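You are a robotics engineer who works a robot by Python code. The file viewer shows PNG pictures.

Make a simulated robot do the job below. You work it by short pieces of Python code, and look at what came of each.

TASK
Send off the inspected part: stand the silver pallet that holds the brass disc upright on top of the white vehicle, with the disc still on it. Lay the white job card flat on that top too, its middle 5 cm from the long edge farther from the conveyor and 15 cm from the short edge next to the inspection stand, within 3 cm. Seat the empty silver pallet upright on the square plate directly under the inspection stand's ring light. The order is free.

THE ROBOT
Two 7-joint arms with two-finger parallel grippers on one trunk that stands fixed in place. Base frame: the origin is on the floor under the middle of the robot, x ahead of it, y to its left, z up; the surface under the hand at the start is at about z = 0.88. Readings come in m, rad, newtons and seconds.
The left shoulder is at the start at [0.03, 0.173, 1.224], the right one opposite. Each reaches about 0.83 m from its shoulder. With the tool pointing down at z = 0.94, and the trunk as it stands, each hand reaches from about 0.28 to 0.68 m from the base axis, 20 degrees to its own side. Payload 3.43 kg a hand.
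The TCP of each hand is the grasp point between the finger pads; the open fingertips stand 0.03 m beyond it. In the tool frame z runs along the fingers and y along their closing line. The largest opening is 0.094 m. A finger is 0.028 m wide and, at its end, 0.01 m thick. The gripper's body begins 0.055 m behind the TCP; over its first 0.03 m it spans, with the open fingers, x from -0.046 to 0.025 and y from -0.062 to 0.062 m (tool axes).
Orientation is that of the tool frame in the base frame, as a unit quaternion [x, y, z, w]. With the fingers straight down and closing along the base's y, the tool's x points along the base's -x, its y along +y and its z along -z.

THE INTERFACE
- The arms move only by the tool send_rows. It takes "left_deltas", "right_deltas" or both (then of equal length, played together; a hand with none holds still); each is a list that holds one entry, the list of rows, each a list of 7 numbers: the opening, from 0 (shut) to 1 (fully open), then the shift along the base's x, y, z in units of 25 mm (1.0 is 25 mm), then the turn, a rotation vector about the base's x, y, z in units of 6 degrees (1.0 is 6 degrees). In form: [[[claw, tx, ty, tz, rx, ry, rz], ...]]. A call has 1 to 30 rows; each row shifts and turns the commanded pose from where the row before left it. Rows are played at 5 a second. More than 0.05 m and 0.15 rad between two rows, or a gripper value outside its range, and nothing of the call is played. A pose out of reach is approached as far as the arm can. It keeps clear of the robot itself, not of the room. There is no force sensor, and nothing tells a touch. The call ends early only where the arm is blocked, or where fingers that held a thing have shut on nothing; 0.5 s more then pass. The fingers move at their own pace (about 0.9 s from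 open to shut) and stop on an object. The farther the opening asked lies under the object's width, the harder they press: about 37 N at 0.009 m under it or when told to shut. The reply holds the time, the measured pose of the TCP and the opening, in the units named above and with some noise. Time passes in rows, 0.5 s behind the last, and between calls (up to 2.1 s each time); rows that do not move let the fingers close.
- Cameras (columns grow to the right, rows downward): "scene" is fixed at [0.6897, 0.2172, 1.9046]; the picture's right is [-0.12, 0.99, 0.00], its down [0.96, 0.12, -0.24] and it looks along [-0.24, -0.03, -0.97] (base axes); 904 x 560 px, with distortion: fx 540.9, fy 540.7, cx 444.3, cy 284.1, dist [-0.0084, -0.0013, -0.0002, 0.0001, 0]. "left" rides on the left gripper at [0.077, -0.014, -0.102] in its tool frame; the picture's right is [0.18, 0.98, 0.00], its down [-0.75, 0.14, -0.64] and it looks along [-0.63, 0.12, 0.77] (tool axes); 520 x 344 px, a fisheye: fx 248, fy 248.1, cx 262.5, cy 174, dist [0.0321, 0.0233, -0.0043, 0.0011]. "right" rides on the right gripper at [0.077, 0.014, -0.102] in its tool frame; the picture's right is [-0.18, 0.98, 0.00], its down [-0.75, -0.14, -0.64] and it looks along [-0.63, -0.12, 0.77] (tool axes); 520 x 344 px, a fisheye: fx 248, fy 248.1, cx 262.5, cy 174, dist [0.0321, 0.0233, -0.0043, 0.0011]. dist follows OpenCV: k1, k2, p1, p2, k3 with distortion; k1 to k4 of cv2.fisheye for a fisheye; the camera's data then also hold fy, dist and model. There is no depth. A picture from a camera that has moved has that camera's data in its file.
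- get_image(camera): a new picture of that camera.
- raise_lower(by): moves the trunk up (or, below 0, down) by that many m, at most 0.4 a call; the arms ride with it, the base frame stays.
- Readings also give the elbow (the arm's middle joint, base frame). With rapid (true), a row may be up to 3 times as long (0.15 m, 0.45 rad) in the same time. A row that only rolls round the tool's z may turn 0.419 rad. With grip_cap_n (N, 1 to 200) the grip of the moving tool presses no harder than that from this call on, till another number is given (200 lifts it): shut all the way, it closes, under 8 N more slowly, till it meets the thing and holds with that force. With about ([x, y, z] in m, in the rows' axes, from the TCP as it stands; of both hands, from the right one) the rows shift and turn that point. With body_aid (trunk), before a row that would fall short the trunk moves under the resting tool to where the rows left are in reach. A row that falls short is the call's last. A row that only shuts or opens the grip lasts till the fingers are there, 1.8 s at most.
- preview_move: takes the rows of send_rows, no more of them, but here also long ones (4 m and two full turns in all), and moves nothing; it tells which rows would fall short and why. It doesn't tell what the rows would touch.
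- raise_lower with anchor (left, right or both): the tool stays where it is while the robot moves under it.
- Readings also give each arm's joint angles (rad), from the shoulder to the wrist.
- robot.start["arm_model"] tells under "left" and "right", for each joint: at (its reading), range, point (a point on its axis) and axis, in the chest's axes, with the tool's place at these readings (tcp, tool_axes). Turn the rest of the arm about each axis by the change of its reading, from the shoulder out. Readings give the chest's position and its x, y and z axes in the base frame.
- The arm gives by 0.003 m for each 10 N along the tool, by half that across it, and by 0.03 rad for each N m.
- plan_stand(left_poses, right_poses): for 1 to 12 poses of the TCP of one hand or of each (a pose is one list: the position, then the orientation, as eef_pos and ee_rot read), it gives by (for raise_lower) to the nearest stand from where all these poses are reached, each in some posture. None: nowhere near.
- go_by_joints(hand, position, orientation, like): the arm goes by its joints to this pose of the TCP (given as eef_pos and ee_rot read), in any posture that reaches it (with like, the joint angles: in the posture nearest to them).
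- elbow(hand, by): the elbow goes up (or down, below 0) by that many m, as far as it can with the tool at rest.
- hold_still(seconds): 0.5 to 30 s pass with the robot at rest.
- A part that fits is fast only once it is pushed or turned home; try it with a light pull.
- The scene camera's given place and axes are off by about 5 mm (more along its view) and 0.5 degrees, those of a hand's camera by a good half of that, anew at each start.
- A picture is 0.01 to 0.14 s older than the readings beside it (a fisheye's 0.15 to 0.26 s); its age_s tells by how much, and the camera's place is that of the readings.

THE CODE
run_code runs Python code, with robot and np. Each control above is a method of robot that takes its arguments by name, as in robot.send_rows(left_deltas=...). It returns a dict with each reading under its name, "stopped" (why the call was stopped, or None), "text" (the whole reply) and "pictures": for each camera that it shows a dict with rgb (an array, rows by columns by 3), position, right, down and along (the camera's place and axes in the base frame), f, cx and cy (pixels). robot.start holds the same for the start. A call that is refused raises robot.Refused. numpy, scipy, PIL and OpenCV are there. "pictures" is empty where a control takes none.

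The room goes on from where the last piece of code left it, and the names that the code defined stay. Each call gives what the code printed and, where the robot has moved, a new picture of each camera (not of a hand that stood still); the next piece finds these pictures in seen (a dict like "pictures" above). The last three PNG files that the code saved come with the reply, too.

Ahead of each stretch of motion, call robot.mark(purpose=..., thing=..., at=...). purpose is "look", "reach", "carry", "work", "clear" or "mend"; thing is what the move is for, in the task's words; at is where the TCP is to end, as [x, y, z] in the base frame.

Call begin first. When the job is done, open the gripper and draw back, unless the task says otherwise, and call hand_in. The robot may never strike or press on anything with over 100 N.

Request:
begin()

```text
The code runs in /workdir/runs/start0.
clock: 0.0
left_eef_pos: [0.4389, 0.3446, 1.1718]
left_ee_rot: [0.0, 1.0, 0.0, -0.001]
left_opening: 0.0941
left_joint angles: [0.251, 0.326, -0.009, 1.67, -0.382, 1.082, -0.091]
left_elbow: [0.1618, 0.3069, 1.4886]
right_eef_pos: [0.5267, -0.0909, 1.0951]
right_ee_rot: [0.0, 1.0, -0.001, 0.0]
right_opening: 0.094
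right_joint angles: [-0.237, 0.789, -0.049, 1.457, -0.368, 1.002, 0.417]
right_elbow: [0.275, -0.1869, 1.4322]
trunk travel left (down, up): [-0.341, 0.069]
chest position: [0.001, -0.0004, 1.2246]
chest axes: [[1.0, 0.0, 0.0], [0.0, 1.0, 0.0], [0.0, 0.0, 1.0]]
at 0 s; pictures: scene, right, left
```

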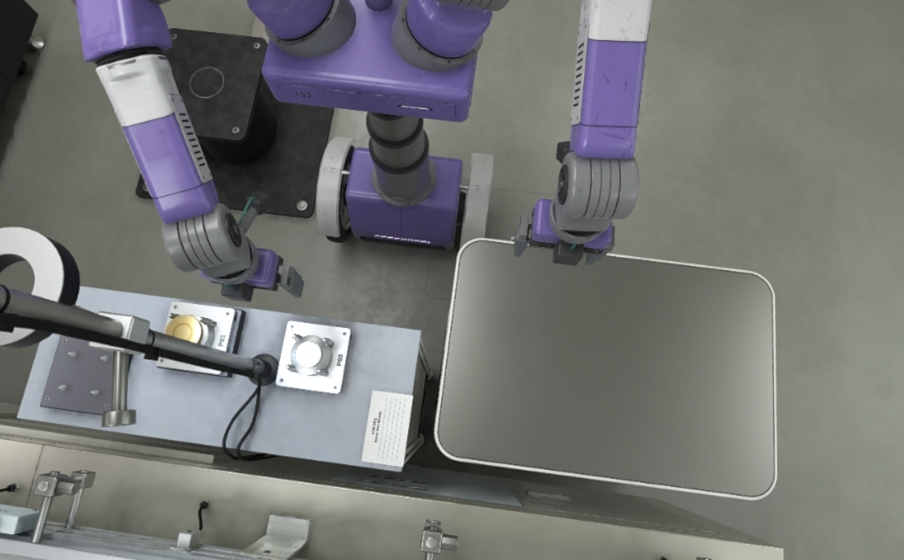

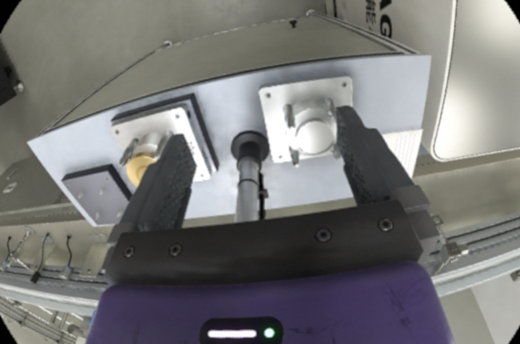

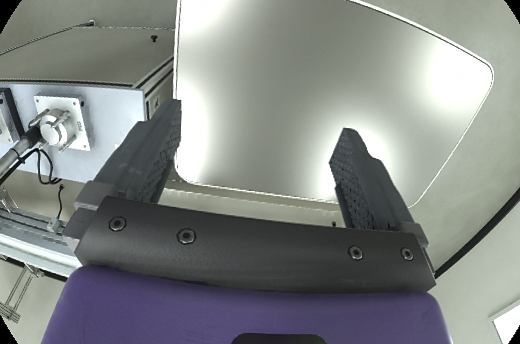

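```python
import cv2, json
from PIL import Image
st=robot.start
print(st.keys())
for k,v in st['pictures'].items():
    print(k,{a:(b if a!='rgb' else b.shape) for a,b in v.items()})
print(st['arm_model'])
def crop(p,box,s,name):
    rgb=p['rgb'] if isinstance(p,dict) else p
    im=Image.fromarray(rgb).crop(box); im=im.resize((im.width*s,im.height*s),Image.BICUBIC); im.save(name)
P0=st['pictures']
crop(P0['scene'],(0,200,240,480),5,'a.png')
crop(P0['scene'],(220,280,460,490),5,'b.png')
crop(P0['right'],(0,0,520,260),3,'c.png')
```

```text
dict_keys(['stopped', 'text', 'clock', 'left_eef_pos', 'left_ee_rot', 'left_opening', 'left_joint angles', 'left_elbow', 'right_eef_pos', 'right_ee_rot', 'right_opening', 'right_joint angles', 'right_elbow', 'trunk travel left (down, up)', 'chest position', 'chest axes', 'pictures', 'arm_model'])
scene {'position': array([0.6897, 0.2172, 1.9046]), 'right': array([-0.1249,  0.9922,  0.    ]), 'down': array([ 0.9635,  0.1213, -0.2387]), 'along': array([-0.2369, -0.0298, -0.9711]), 'f': 540.9, 'cx': 444.3, 'cy': 284.1, 'fy': 540.7, 'dist': array([-0.0084, -0.0013, -0.0002,  0.0001,  0.    ]), 'model': 'radial', 'age_s': 0.124, 'rgb': (560, 904, 3)}
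right {'position': array([ 0.4506, -0.0767,  1.1973]), 'right': array([ 1.839e-01,  9.830e-01, -3.000e-04]), 'down': array([ 0.754 , -0.1408,  0.6416]), 'along': array([ 0.6306, -0.1182, -0.767 ]), 'f': 248.0, 'cx': 262.5, 'cy': 174.0, 'fy': 248.1, 'dist': array([ 0.0321,  0.0233, -0.0043,  0.0011]), 'model': 'fisheye', 'age_s': 0.225, 'rgb': (344, 520, 3)}
left {'position': array([0.362 , 0.3315, 1.273 ]), 'right': array([-1.831e-01,  9.831e-01, -4.000e-04]), 'down': array([0.7545, 0.1407, 0.641 ]), 'along': array([ 0.6302,  0.1171, -0.7675]), 'f': 248.0, 'cx': 262.5, 'cy': 174.0, 'fy': 248.1, 'dist': array([ 0.0321,  0.0233, -0.0043,  0.0011]), 'model': 'fisheye', 'age_s': 0.223, 'rgb': (344, 520, 3)}
{'left': {'at': [0.2515, 0.3262, -0.00908, 1.67063, -0.38135, 1.08245, -0.08988], 'range': [[-2.25147, 2.25147], [-1.46608, 2.05949], [-2.56563, 2.56563], [0.03491, 2.56563], [-2.86234, 2.86234], [-2.00713, 2.00713], [-3.00197, 3.00197]], 'point': [[0.03, 0.1192, -0.1485], [0.03, 0.1734, 0.0], [0.06, 0.2121, 0.0834], [0.1625, 0.3066, 0.2644], [0.2605, 0.3287, 0.2489], [0.4385, 0.3448, 0.154], [0.4386, 0.3448, 0.084]], 'axis': [[0.0, 0.3429, 0.9394], [-0.2489, 0.9098, -0.3321], [-0.3104, -0.3997, -0.8625], [-0.2573, 0.9088, -0.3286], [-0.8797, -0.0795, 0.4689], [-0.0899, 0.996, 0.0001], [-0.0003, -0.0002, 1.0]], 'slides': [False, False, False, False, False, False, False], 'tcp': [0.4386, 0.3448, -0.051], 'tool_axes': [[-1.0, -0.0001, -0.0003], [-0.0001, 1.0, 0.0002], [0.0003, 0.0002, -1.0]]}, 'right': {'at': [-0.23754, 0.78802, -0.04957, 1.45718, -0.36757, 1.0013, 0.41748], 'range': [[-2.25147, 2.25147], [-1.46608, 2.05949], [-2.56563, 2.56563], [0.03491, 2.56563], [-2.86234, 2.86234], [-2.00713, 2.00713], [-3.00197, 3.00197]], 'point': [[0.03, -0.1192, -0.1485], [0.03, -0.1734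, 0.0], [0.0966, -0.1817, 0.0696], [0.2769, -0.1883, 0.2099], [0.3717, -0.1602, 0.1864], [0.5275, -0.0911, 0.0773], [0.5275, -0.0911, 0.0073]], 'axis': [[0.0, 0.3429, -0.9394], [-0.2354, 0.913, 0.3333], [0.6891, -0.0851, 0.7197], [-0.2012, 0.9316, 0.3027], [0.7699, 0.3414, -0.5392], [-0.4053, 0.9142, 0.0001], [0.0, 0.0002, -1.0]], 'slides': [False, False, False, False, False, False, False], 'tcp': [0.5275, -0.0911, -0.1277], 'tool_axes': [[-1.0, 0.0001, 0.0], [0.0001, 1.0, 0.0002], [0.0, 0.0002, -1.0]]}}
at 0 s; pictures: a.png, b.png, c.png
```

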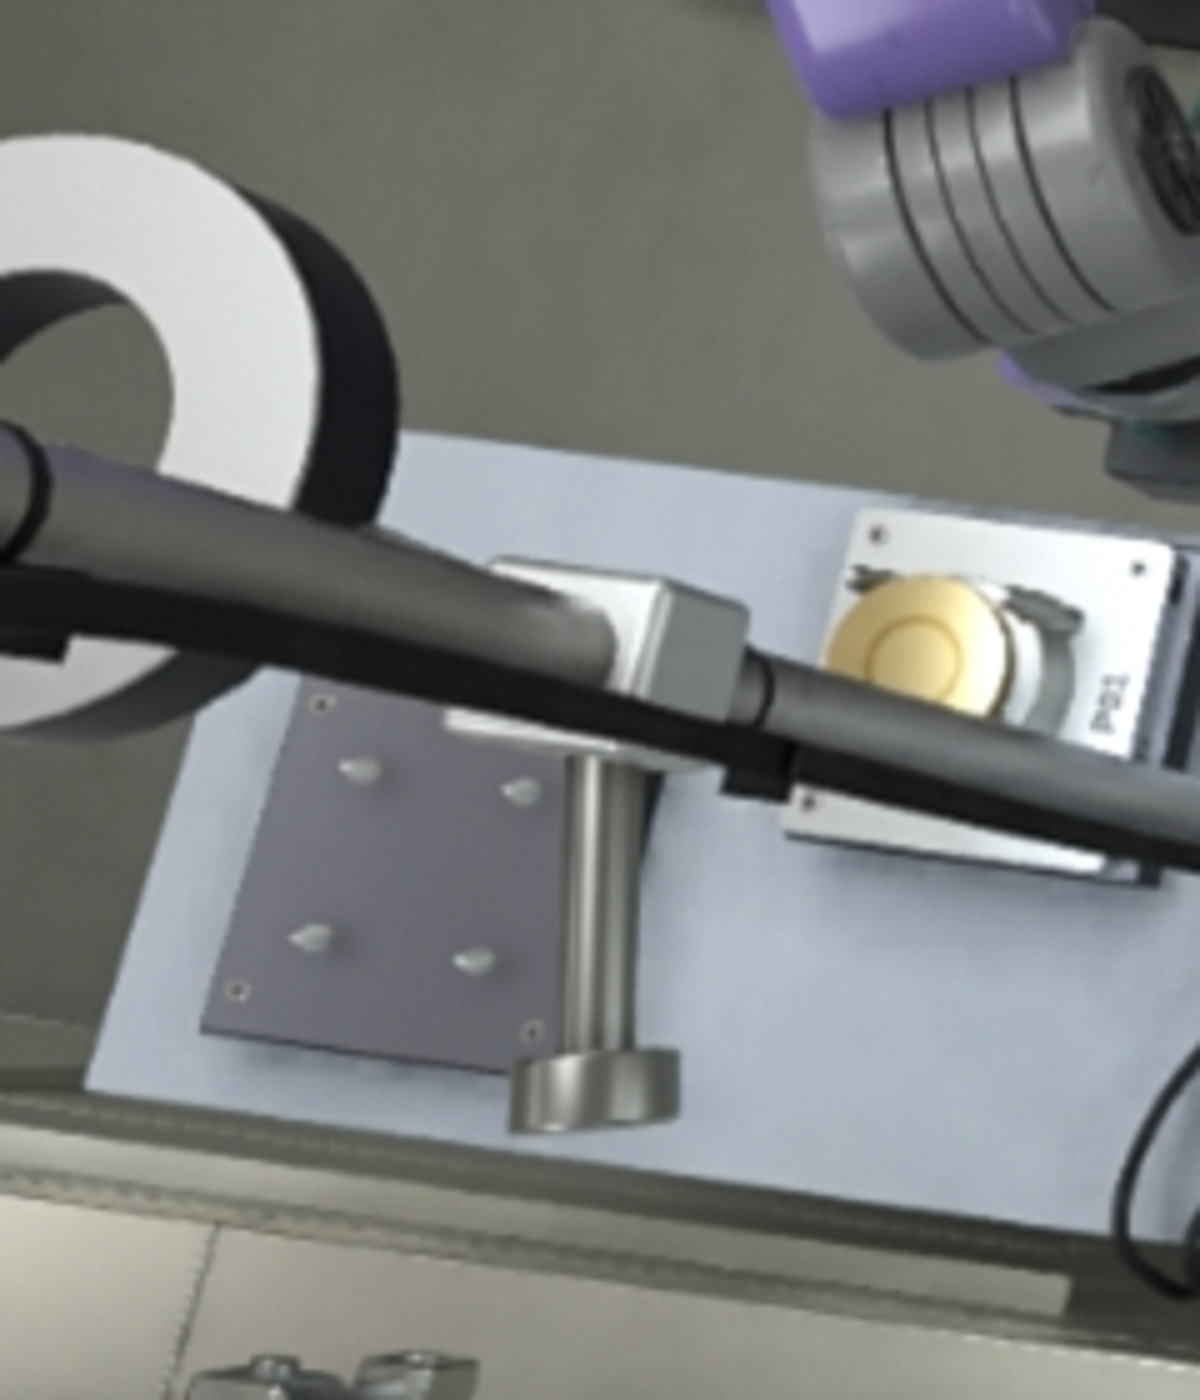

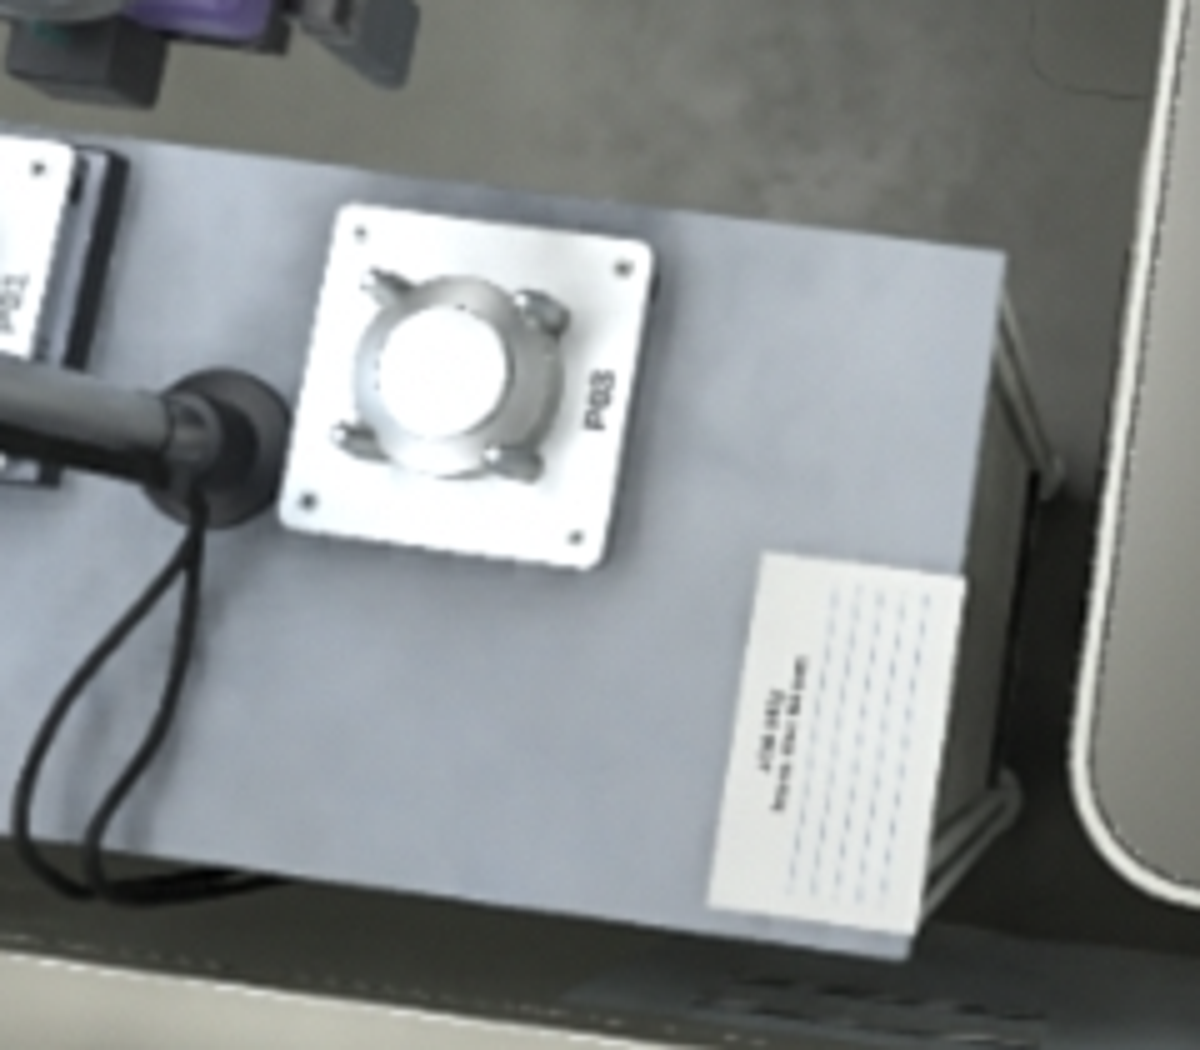

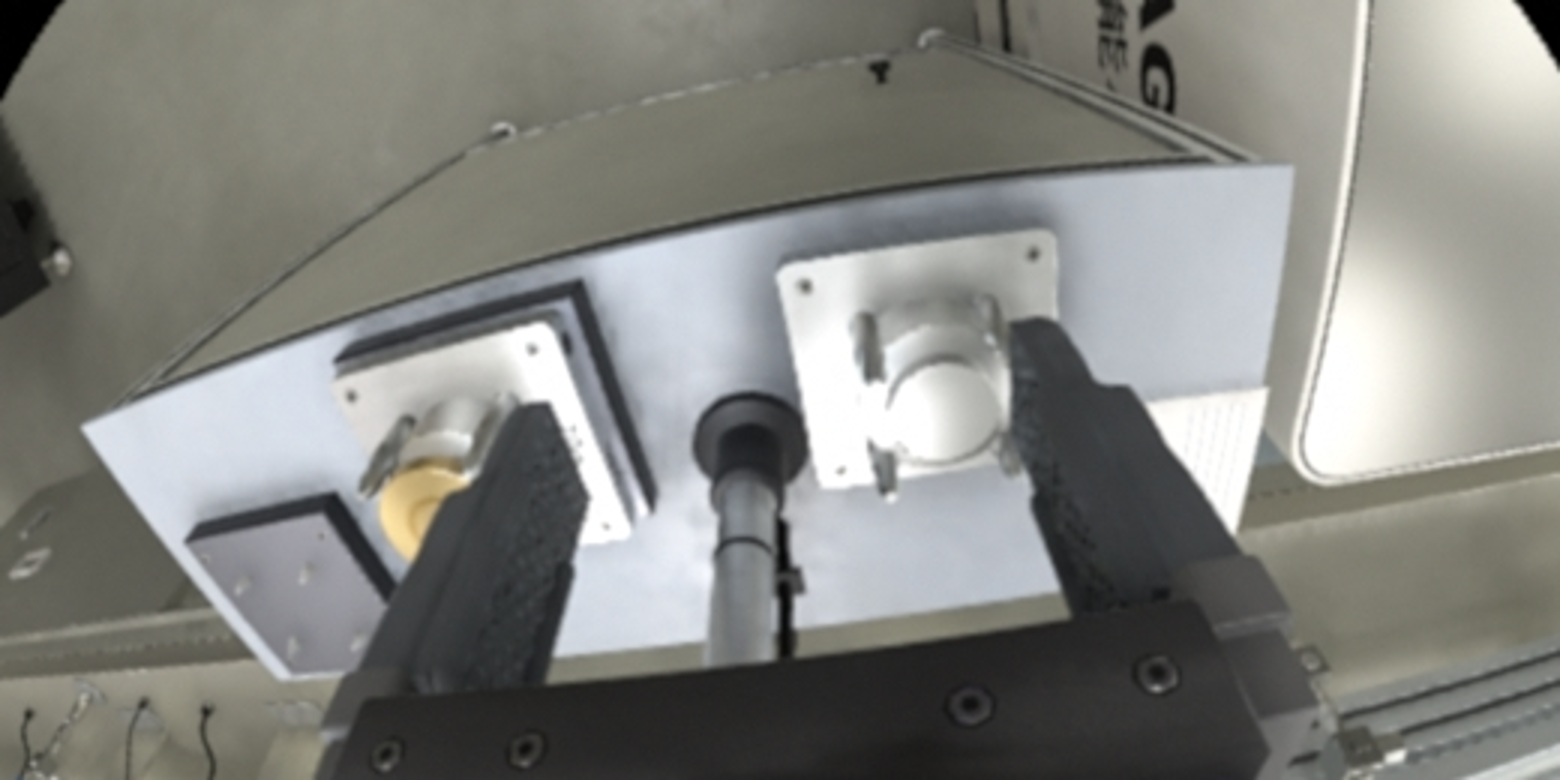

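```python
from scipy.spatial.transform import Rotation as R
from scipy.optimize import least_squares
np.set_printoptions(precision=4,suppress=True,linewidth=150)
def Kof(p): return np.array([[p['f'],0,p['cx']],[0,p['fy'],p['cy']],[0,0,1.]])
def Rof(p):
    M=np.array([p['right'],p['down'],p['along']],float).T
    u,s,vt=np.linalg.svd(M); return u@vt
def ray(p,uv):
    pt=np.array(uv,float).reshape(-1,1,2)
    if p['model']=='fisheye': n=cv2.fisheye.undistortPoints(pt,Kof(p),np.array(p['dist'],float))
    else: n=cv2.undistortPoints(pt,Kof(p),np.array(p['dist'],float))
    d=Rof(p)@np.array([n[0,0,0],n[0,0,1],1.]); return np.array(p['position'],float),d/np.linalg.norm(d)
def proj(p,X):
    X=np.atleast_2d(np.array(X,float)); c=(X-p['position'])@Rof(p)
    if p['model']=='fisheye':
        r=np.hypot(c[:,0],c[:,1])+1e-12; th=np.arctan2(r,c[:,2]); k=p['dist']
        td=th*(1+k[0]*th**2+k[1]*th**4+k[2]*th**6+k[3]*th**8)
        return np.c_[p['f']*td*c[:,0]/r+p['cx'],p['fy']*td*c[:,1]/r+p['cy']]
    x=c[:,0]/c[:,2];y=c[:,1]/c[:,2];r2=x*x+y*y;k=p['dist']
    a=1+k[0]*r2+k[1]*r2**2+k[4]*r2**3
    xd=x*a+2*k[2]*x*y+k[3]*(r2+2*x*x); yd=y*a+k[2]*(r2+2*y*y)+2*k[3]*x*y
    return np.c_[p['f']*xd+p['cx'],p['fy']*yd+p['cy']]
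def atz(p,uv,z):
    o,d=ray(p,uv); return o+d*(z-o[2])/d[2]
def tri(*obs):
    A=np.zeros((3,3));b=np.zeros(3);rs=[]
    for p,uv in obs:
        o,d=ray(p,uv);M=np.eye(3)-np.outer(d,d);A+=M;b+=M@o;rs.append((o,M))
    X=np.linalg.solve(A,b); return X,[round(float(np.linalg.norm(M@(X-o))),4) for o,M in rs]
def uc(box,s,xy): return (box[0]+(xy[0]+.5)/s-.5, box[1]+(xy[1]+.5)/s-.5)
S,Rr,L=P0['scene'],P0['right'],P0['left']
A=lambda x,y:uc((0,200),5,(x,y)); B=lambda x,y:uc((220,280),5,(x,y)); C=lambda x,y:uc((0,0),3,(x,y))
for n,a,b in [('tbl near-left',B(1005,253),C(1293,166)),('P03 h1',B(360,232),C(805,286)),('P03 h2',B(623,268),C(1033,254)),('P03 h3',B(308,501),C(840,470)),
 ('P03 top',B(443,371),C(946,411)),('card nl',B(965,577),C(1268,388)),('P01 h1',A(877,535),C(351,396)),('P01 h2',A(1138,568),C(532,349)),('tbl far right',A(85,1088),C(280,680)),('plate corner',B(125,155),C(583,281)),
 ('pin',A(345,768),C(238,590)),('pin2',A(505,790),C(303,578))]:
    print(n,*tri((S,a),(Rr,b)))
crop(L,(0,40,200,240),6,'a.png')
crop(S,(130,280,300,400),8,'b.png')
crop(S,(400,200,800,520),3,'c.png')
```

```text
tbl near-left [0.5392 0.1496 0.8764] [0.0048, 0.0048]
P03 h1 [ 0.5633 -0.0885  0.9086] [0.0032, 0.0032]
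P03 h2 [0.5649 0.0093 0.9007] [0.0042, 0.0042]
P03 h3 [ 0.6623 -0.089   0.9038] [0.0022, 0.0022]
P03 top [ 0.6131 -0.0397  0.9406] [0.0032, 0.0032]
card nl [0.6609 0.151  0.8815] [0.0043, 0.0043]
P01 h1 [ 0.5574 -0.2955  0.9358] [0.0007, 0.0007]
P01 h2 [ 0.557  -0.1995  0.9365] [0.0013, 0.0013]
tbl far right [ 0.7906 -0.5592  0.8891] [0.0018, 0.0018]
plate corner [ 0.5441 -0.1808  0.9061] [0.0011, 0.0011]
pin [ 0.6655 -0.4729  0.9238] [0.0018, 0.0018]
pin2 [ 0.6656 -0.4137  0.922 ] [0.0018, 0.0018]
at 0 s; pictures: a.png, b.png, c.png
```

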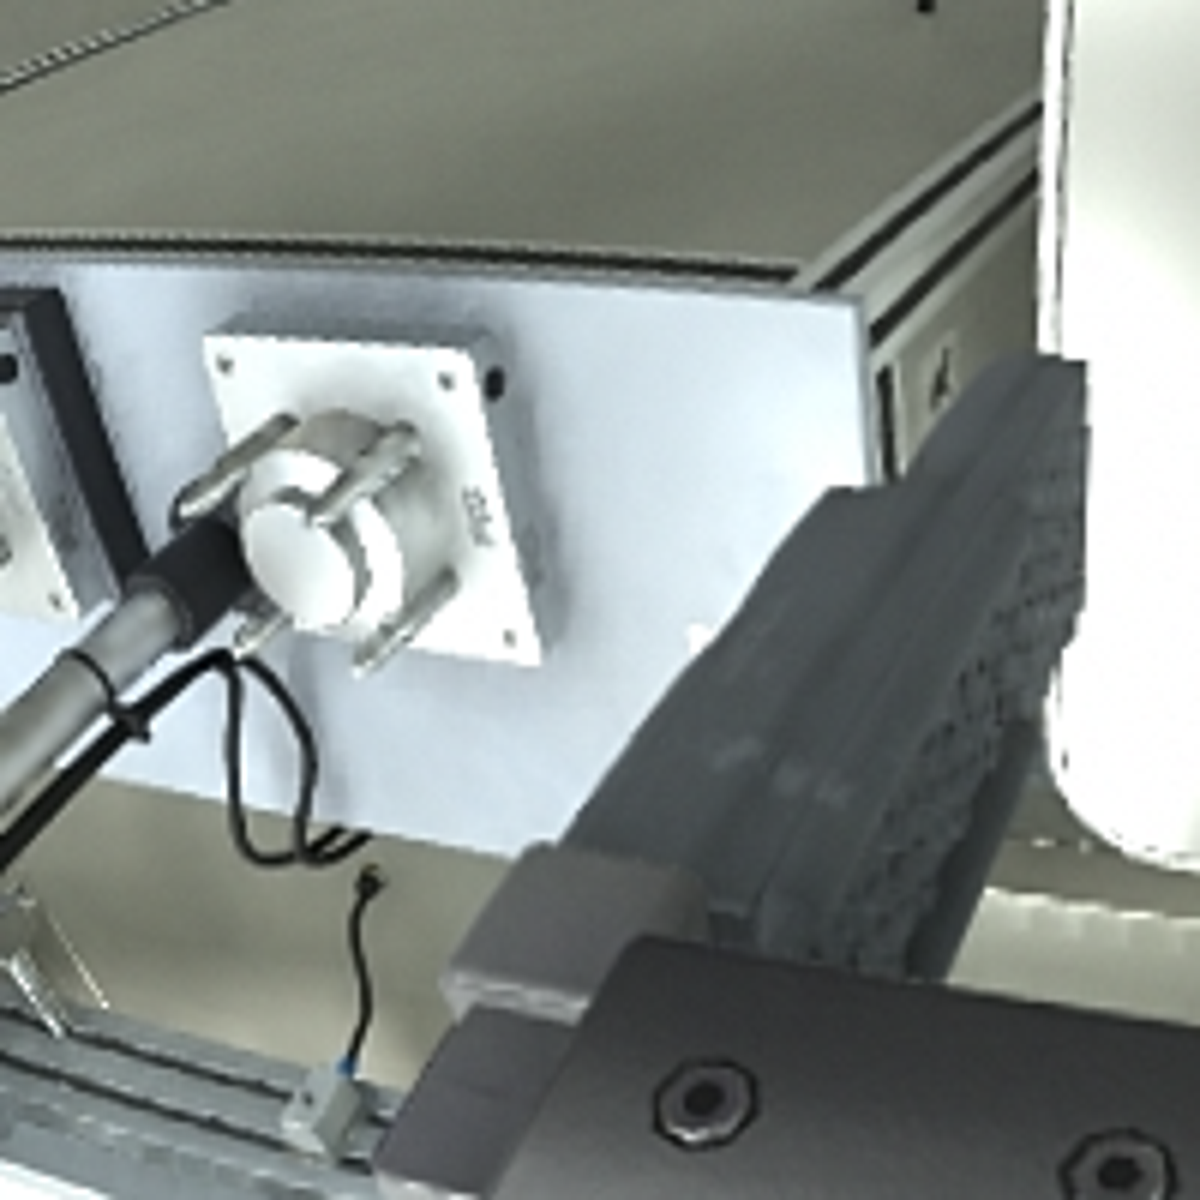

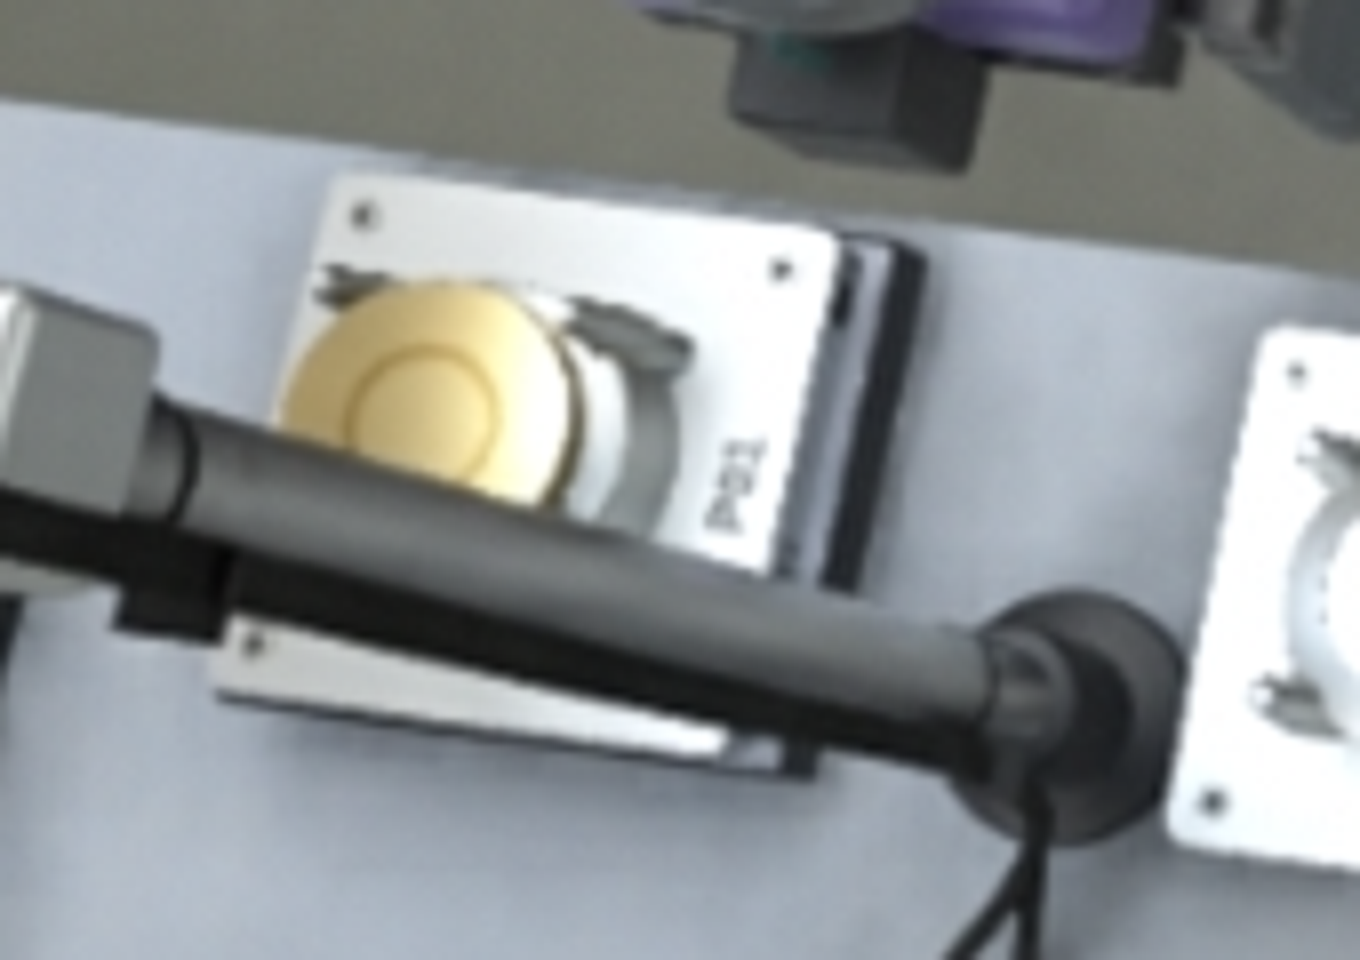

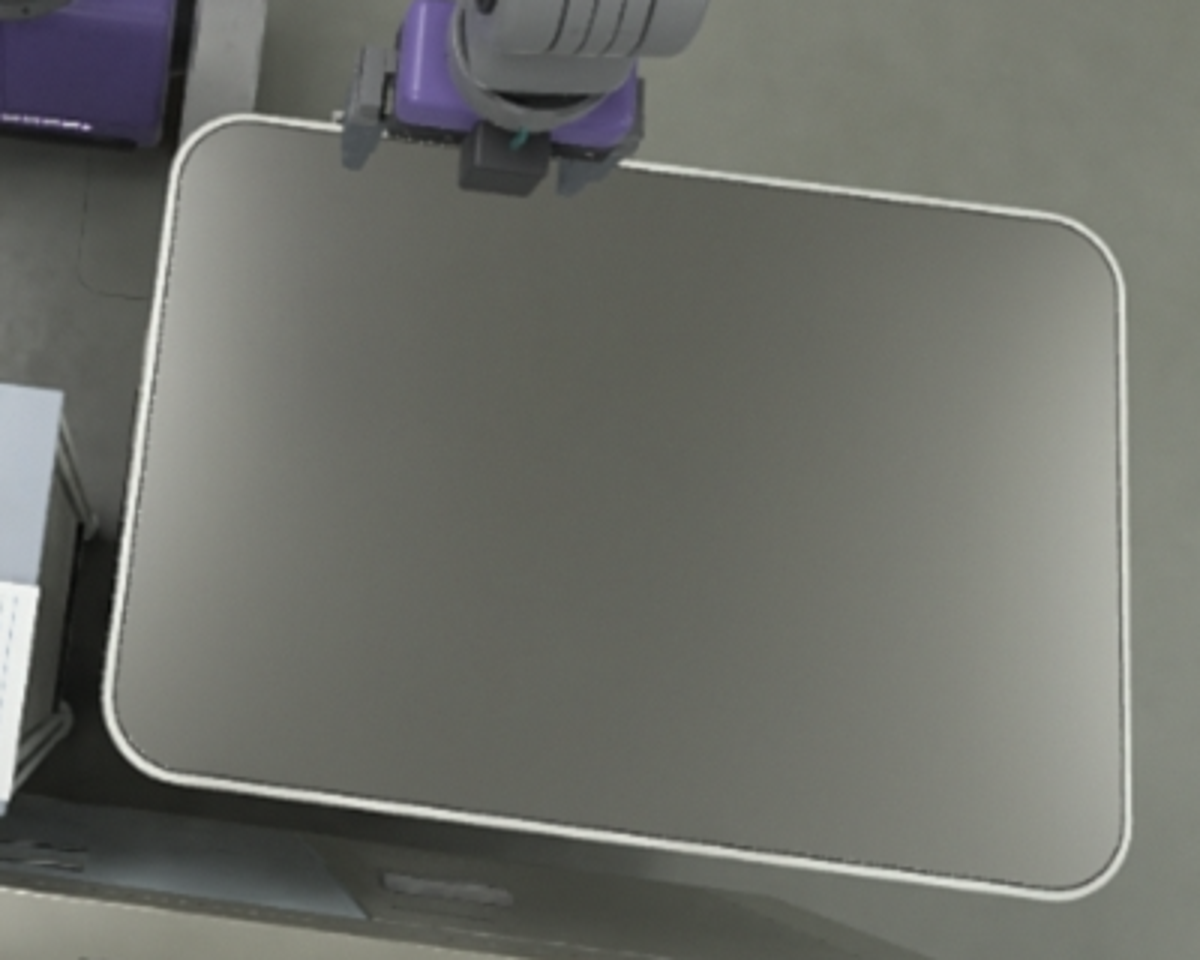

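```python
def avg(cam,n=6):
    ps=[robot.get_image(camera=cam) for i in range(n)]
    pp=[r['pictures'][cam] for r in ps]
    p=dict(pp[-1]); p['rgb']=np.clip(np.mean([q['rgb'].astype(float) for q in pp],0)+.5,0,255).astype(np.uint8)
    for k in ['position','right','down','along']: p[k]=np.mean([q[k] for q in pp],0)
    p['_r']=ps[-1]['text']
    return p
S=avg('scene');Rr=avg('right');L=avg('left')
print(Rr['_r'],Rr['position'],L['position'])
crop(S,(265,310,365,405),12,'a.png')
crop(Rr,(225,60,365,185),9,'b.png')
crop(L,(10,80,110,170),12,'c.png')
```

```text
taken [ 0.4506 -0.0767  1.1973] [0.362  0.3315 1.273 ]
at 0 s; pictures: a.png, b.png, c.png
```

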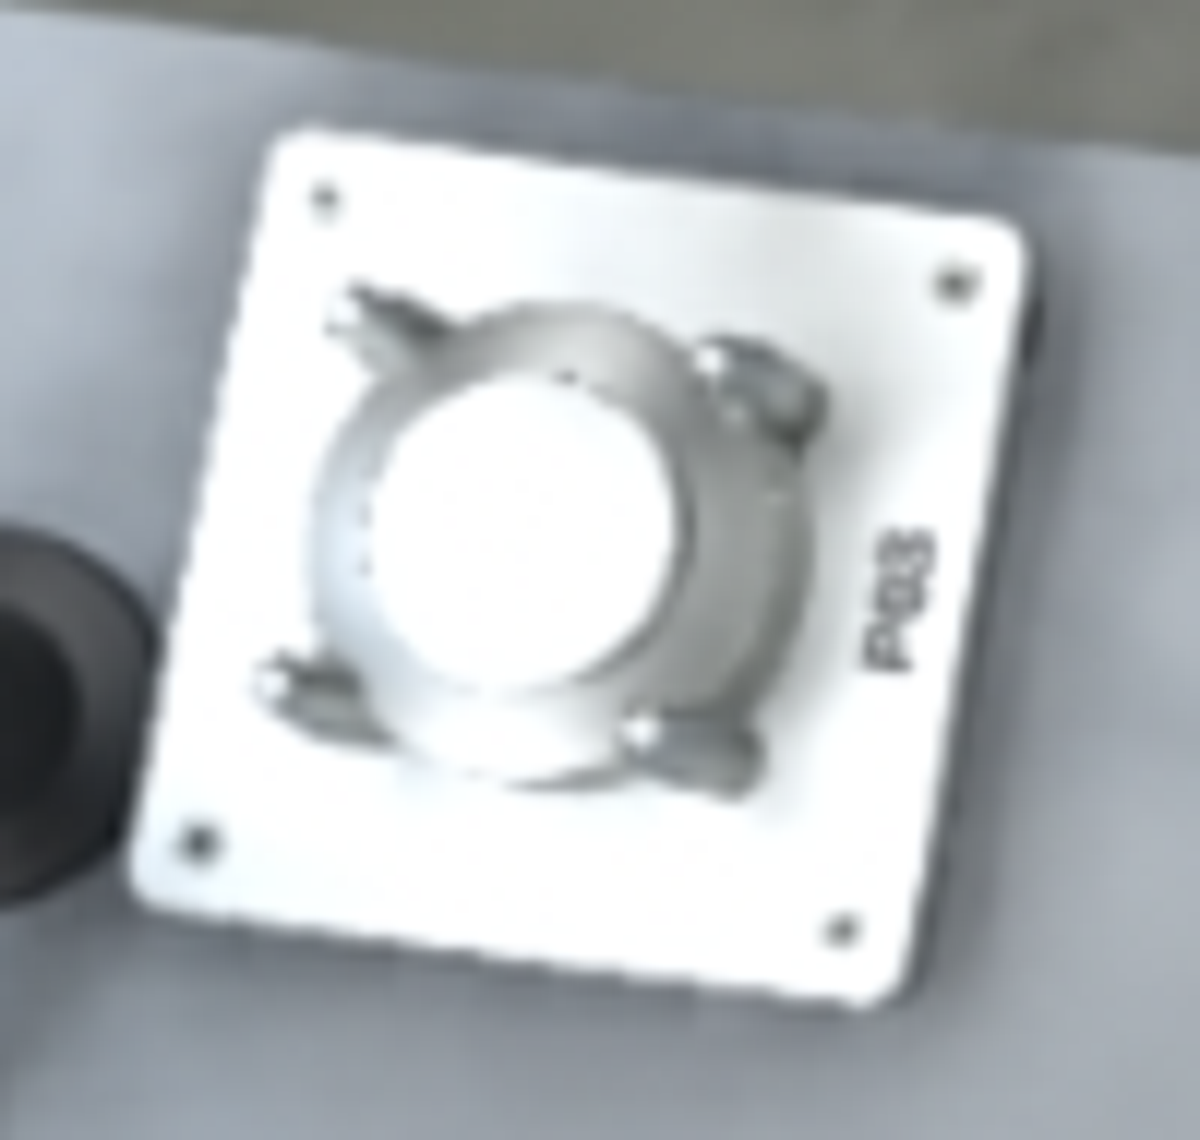

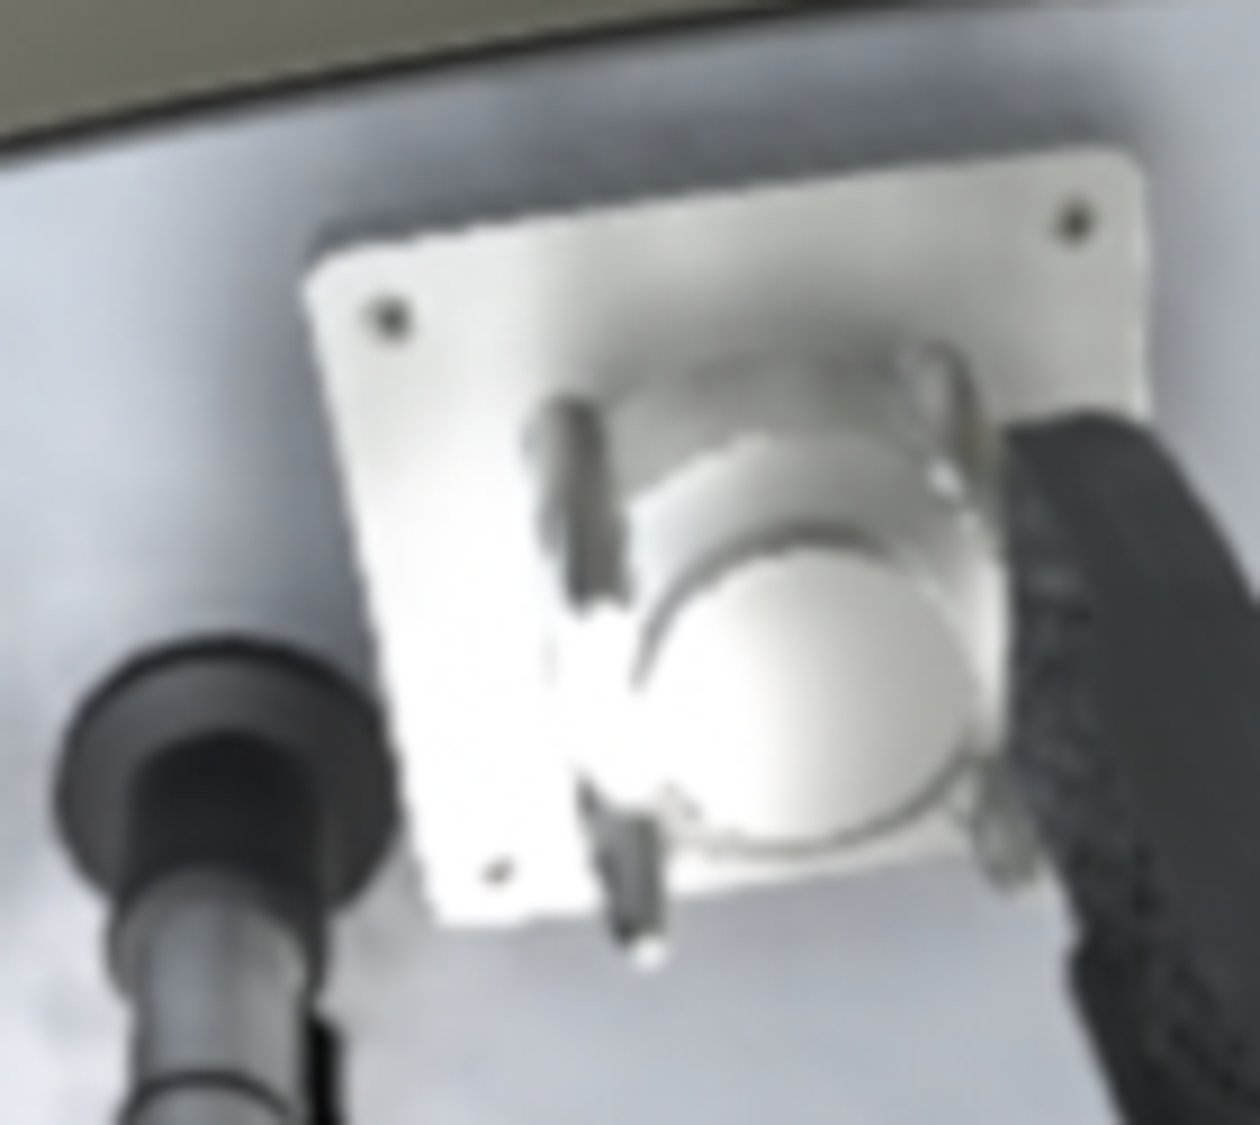

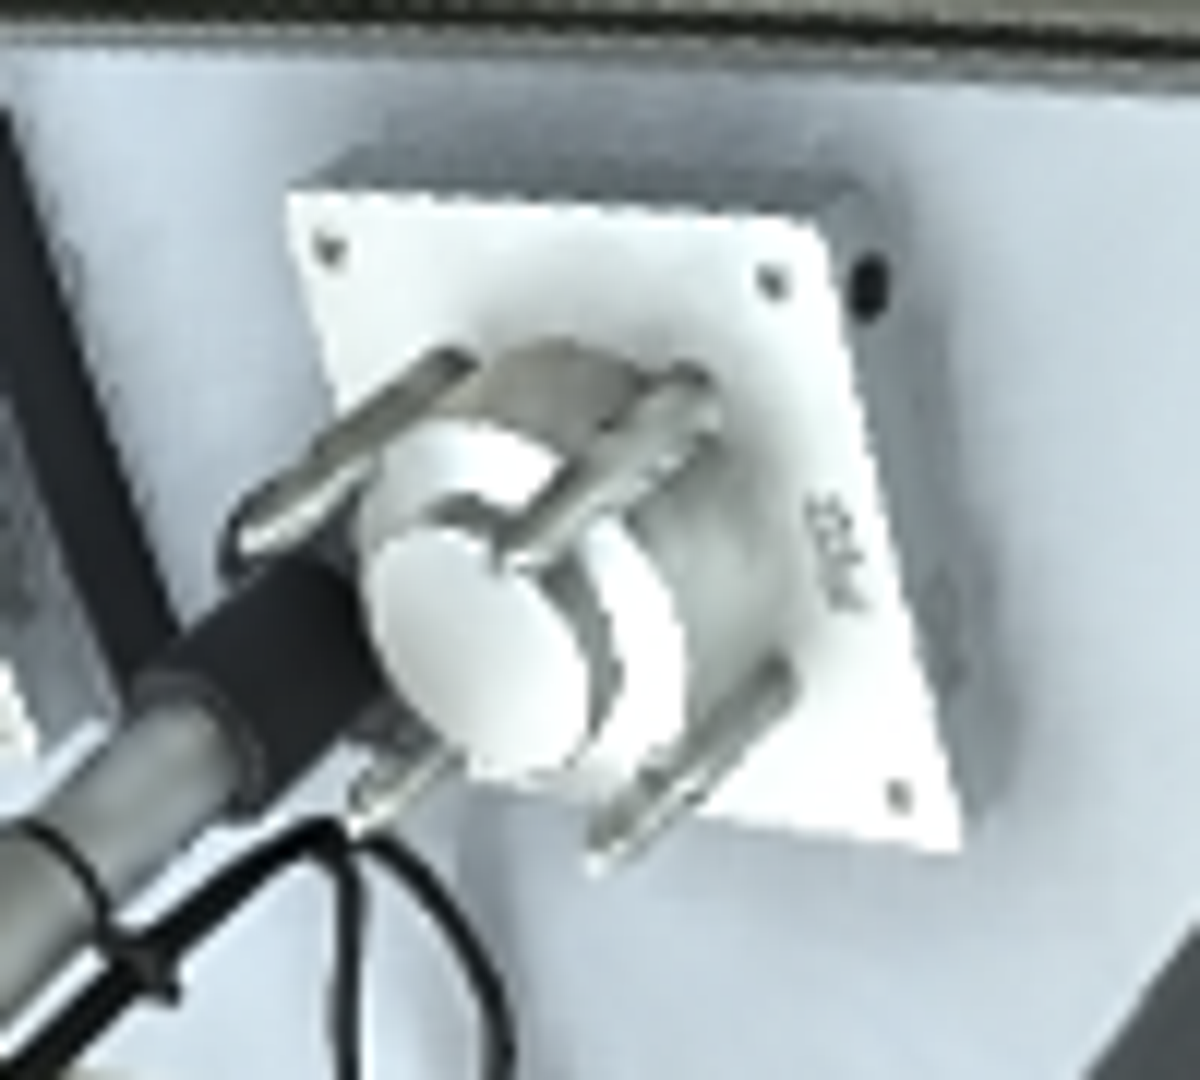

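```python
Sa=lambda x,y:uc((265,310),12,(x,y)); Rb=lambda x,y:uc((225,60),9,(x,y)); Lc=lambda x,y:uc((10,80),12,(x,y)); La=lambda x,y:uc((0,40),6,(x,y)); Sb=lambda x,y:uc((130,280),8,(x,y))
VIEW={'S':('scene',S),'R0':('right',Rr),'L0':('left',L)}
OBS={
'p3h1':{'S':Sa(323,198),'R0':Rb(390,317),'L0':Lc(329,248)},
'p3h2':{'S':Sa(955,284),'R0':Rb(1073,221),'L0':Lc(771,281)},
'p3h3':{'S':Sa(199,843),'R0':Rb(497,871)},
'p3h4':{'S':Sa(841,930),'L0':Lc(899,796)},
'p3top':{'S':Sa(520,533),'R0':Rb(805,697),'L0':Lc(478,652)},
'p3t1':{'S':Sa(340,315),'L0':Lc(245,540)},
'p3t2':{'S':Sa(707,358),'L0':Lc(512,558)},
'p3t3':{'S':Sa(270,683),'R0':Rb(647,952),'L0':Lc(352,828)},
'p3t4':{'S':Sa(638,729),'L0':Lc(597,865)},
'tblNL':{'S':B(1005,253),'R0':C(1293,166),'L0':La(856,306)},
'cardNL':{'S':B(965,577),'R0':C(1268,388)},
'cardNR':{'S':B(762,551),'L0':La(690,625)},
'p1h1':{'S':Sb(364,215),'R0':C(351,396)},
'p1h2':{'S':Sb(781,269),'R0':C(532,349)},
'p1h4':{'R0':C(605,526),'L0':La(55,601)},
'tblFR':{'S':A(85,1088),'R0':C(280,680)},
'sp1':{'S':A(320,704),'R0':C(207,558)},
}
CORR={c:np.zeros(6) for c in ['scene','right','left']}
def corr(p,c):
    q=dict(p);M=Rof(p);q['position']=np.array(p['position'])+M@c[:3];M=M@R.from_rotvec(c[3:]).as_matrix()
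    q['right'],q['down'],q['along']=M.T;return q
def V(k): return corr(VIEW[k][1],CORR[VIEW[k][0]])
SIG={'scene':np.array([.004,.004,.008,.007,.007,.007]),'right':np.array([.002,.002,.003,.004,.004,.004]),'left':np.array([.002,.002,.003,.004,.004,.004])}
LEVEL=[['p3h1','p3h2','p3h3','p3h4'],['p1h1','p1h2','p1h4'],['tblNL','tblFR'],['p3t1','p3t2','p3t3','p3t4']]
def BA(show=True):
    global PT
    names=[n for n in OBS if len(OBS[n])>1];cams=list(CORR)
    x0=np.r_[np.concatenate([CORR[c] for c in cams]),np.concatenate([tri(*[(V(k),uv) for k,uv in OBS[n].items()])[0] for n in names])]
    def f(x,det=False):
        cs={c:x[6*i:6*i+6] for i,c in enumerate(cams)};vs={k:corr(p,cs[c]) for k,(c,p) in VIEW.items()}
        X=dict(zip(names,x[18:].reshape(-1,3)));r=[];D={}
        for n in names:
            for k,uv in OBS[n].items():
                e=proj(vs[k],X[n])[0]-uv;r+=list(e/.4);D.setdefault(n,{})[k]=np.round(e,1).tolist()
        for c in cams:r+=list(cs[c]/SIG[c])
        for g in LEVEL:
            z=np.array([X[n][2] for n in g if n in X]);r+=list((z-z.mean())/.0005)
        return (X,D,cs) if det else np.array(r)
    s=least_squares(f,x0,loss='soft_l1',x_scale=.001);PT,D,cs=f(s.x,True);CORR.update(cs)
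    if show:
        for n in names:print(n,PT[n],D[n])
    print(CORR)
BA()
```

```text
p3h1 [ 0.5663 -0.0914  0.897 ] {'S': [0.4, 0.0], 'R0': [-0.2, 0.0], 'L0': [0.0, 0.0]}
p3h2 [0.5665 0.0086 0.897 ] {'S': [-0.1, -0.2], 'R0': [-0.0, 0.1], 'L0': [0.3, -0.0]}
p3h3 [ 0.6667 -0.0908  0.8968] {'S': [0.4, -0.2], 'R0': [-0.2, 0.3]}
p3h4 [0.6668 0.0084 0.8969] {'S': [-0.1, -0.3], 'L0': [0.2, 0.3]}
p3top [ 0.6169 -0.0417  0.9351] {'S': [-0.2, -0.0], 'R0': [0.1, 0.2], 'L0': [0.1, -0.4]}
p3t1 [ 0.5897 -0.0698  0.9511] {'S': [-0.1, -0.1], 'L0': [0.2, 0.1]}
p3t2 [ 0.5888 -0.0139  0.9508] {'S': [0.3, -0.1], 'L0': [-1.1, 0.4]}
p3t3 [ 0.6446 -0.0691  0.9513] {'S': [-0.0, 0.1], 'R0': [-0.1, -0.0], 'L0': [0.2, -0.2]}
p3t4 [ 0.6444 -0.0142  0.9512] {'S': [0.1, 0.3], 'L0': [-0.2, -0.3]}
tblNL [0.5399 0.1492 0.8773] {'S': [-0.0, 0.2], 'R0': [0.1, -0.2], 'L0': [-0.1, 0.1]}
cardNL [0.6625 0.1515 0.8809] {'S': [-0.1, 0.1], 'R0': [0.1, -0.1]}
cardNR [0.6628 0.0754 0.8802] {'S': [0.0, 0.0], 'L0': [-0.0, -0.0]}
p1h1 [ 0.5611 -0.3084  0.9192] {'S': [-0.1, -0.0], 'R0': [0.1, -0.1]}
p1h2 [ 0.561  -0.2089  0.9192] {'S': [-0.2, 0.0], 'R0': [0.1, -0.1]}
p1h4 [ 0.6618 -0.2095  0.919 ] {'R0': [0.1, -0.1], 'L0': [-0.2, 0.2]}
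tblFR [ 0.7994 -0.5734  0.8774] {'S': [-0.1, -0.0], 'R0': [0.1, -0.1]}
sp1 [ 0.6497 -0.5108  0.9002] {'S': [0.1, 0.2], 'R0': [-0.2, -0.0]}
{'scene': array([-0.0001,  0.0011, -0.0008, -0.0025, -0.0034, -0.0044]), 'right': array([-0.0004, -0.0009, -0.0037,  0.0024,  0.0014,  0.0022]), 'left': array([-0.0001,  0.0007,  0.0026, -0.0022,  0.0013, -0.0006])}
at 0 s; pictures: none, as the robot has not moved
```

```python
def circ(c,r,z,n=60):
    t=np.linspace(0,2*np.pi,n);return np.c_[c[0]+r*np.cos(t),c[1]+r*np.sin(t),np.full(n,z)]
def poly(pts,n=15,close=True):
    pts=np.array(pts,float);q=np.r_[pts,pts[:1]] if close else pts
    return np.concatenate([np.linspace(q[i],q[i+1],n) for i in range(len(q)-1)])
def overlay(p,box,s,curves,name=None):
    im=Image.fromarray(p['rgb']).crop(box);im=np.array(im.resize((im.width*s,im.height*s),Image.BICUBIC))
    cols=[(255,0,0),(0,200,0),(0,80,255),(255,0,255),(255,140,0),(0,200,200)]
    for i,c in enumerate(curves):
        uv=(proj(p,c)-box[:2]+.5)*s-.5
        cv2.polylines(im,[np.round(np.clip(uv,-5000,5000)*16).astype(np.int32)],False,cols[i%6],1,cv2.LINE_AA,4)
    if name:Image.fromarray(im).save(name)
    return im
def sq(c,h,z,yaw=0):
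    M=R.from_euler('z',yaw).as_matrix();return poly([np.r_[c[:2],z]+M@[a*h,b*h,0] for a,b in[(-1,-1),(-1,1),(1,1),(1,-1)]])
def pallet(c,zt,yaw=0,r=.0345,h=.025):
    M=R.from_euler('z',yaw).as_matrix()[:2,:2];c=np.array(c[:2])
    return [sq(c,.06,zt,yaw),sq(c,.06,zt-.018,yaw),circ(c,r,zt),circ(c,r,zt+h),circ(c,.023,zt+.038)]+[circ(c+M@[a*.028,b*.028],.006,zt) for a in(-1,1) for b in(-1,1)]
c3=np.mean([PT['p3h%d'%i] for i in(1,2,3,4)],0);print(c3)
cur=pallet(c3,c3[2])
a=overlay(V('S'),(265,310,365,400),8,cur);b=overlay(V('L0'),(10,80,110,170),8,cur);Image.fromarray(np.hstack([a,b])).save('a.png')
c1=np.array([.6113,-.259,.9192])
overlay(V('R0'),(90,60,370,200),5,cur+pallet(c1,c1[2])+[circ(c1,.033,c1[2]+.048)],'b.png')
# vehicle: outer outline in scene, at several heights, drawn in hand views
Sc=lambda x,y:uc((400,200),3,(x,y))
out=[Sc(*q) for q in [(245,113),(205,122),(180,146),(169,180),(137,440),(103,695),(108,735),(130,765),(170,785),(600,841),(1050,900),(1095,891),(1122,865),(1133,825),(1130,560),(1126,295),(1115,252),(1090,224),(1055,211),(630,160),(245,113)]]
cv=[poly([atz(V('S'),u,z) for u in out]) for z in(.75,.8,.85,.9)]
Image.fromarray(np.vstack([overlay(V('L0'),(120,0,520,240),3,cv),overlay(V('R0'),(120,0,520,200),3,cv)])).save('c.png')
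```

```text
[ 0.6166 -0.0413  0.8969]
at 0 s; pictures: a.png, b.png, c.png
```

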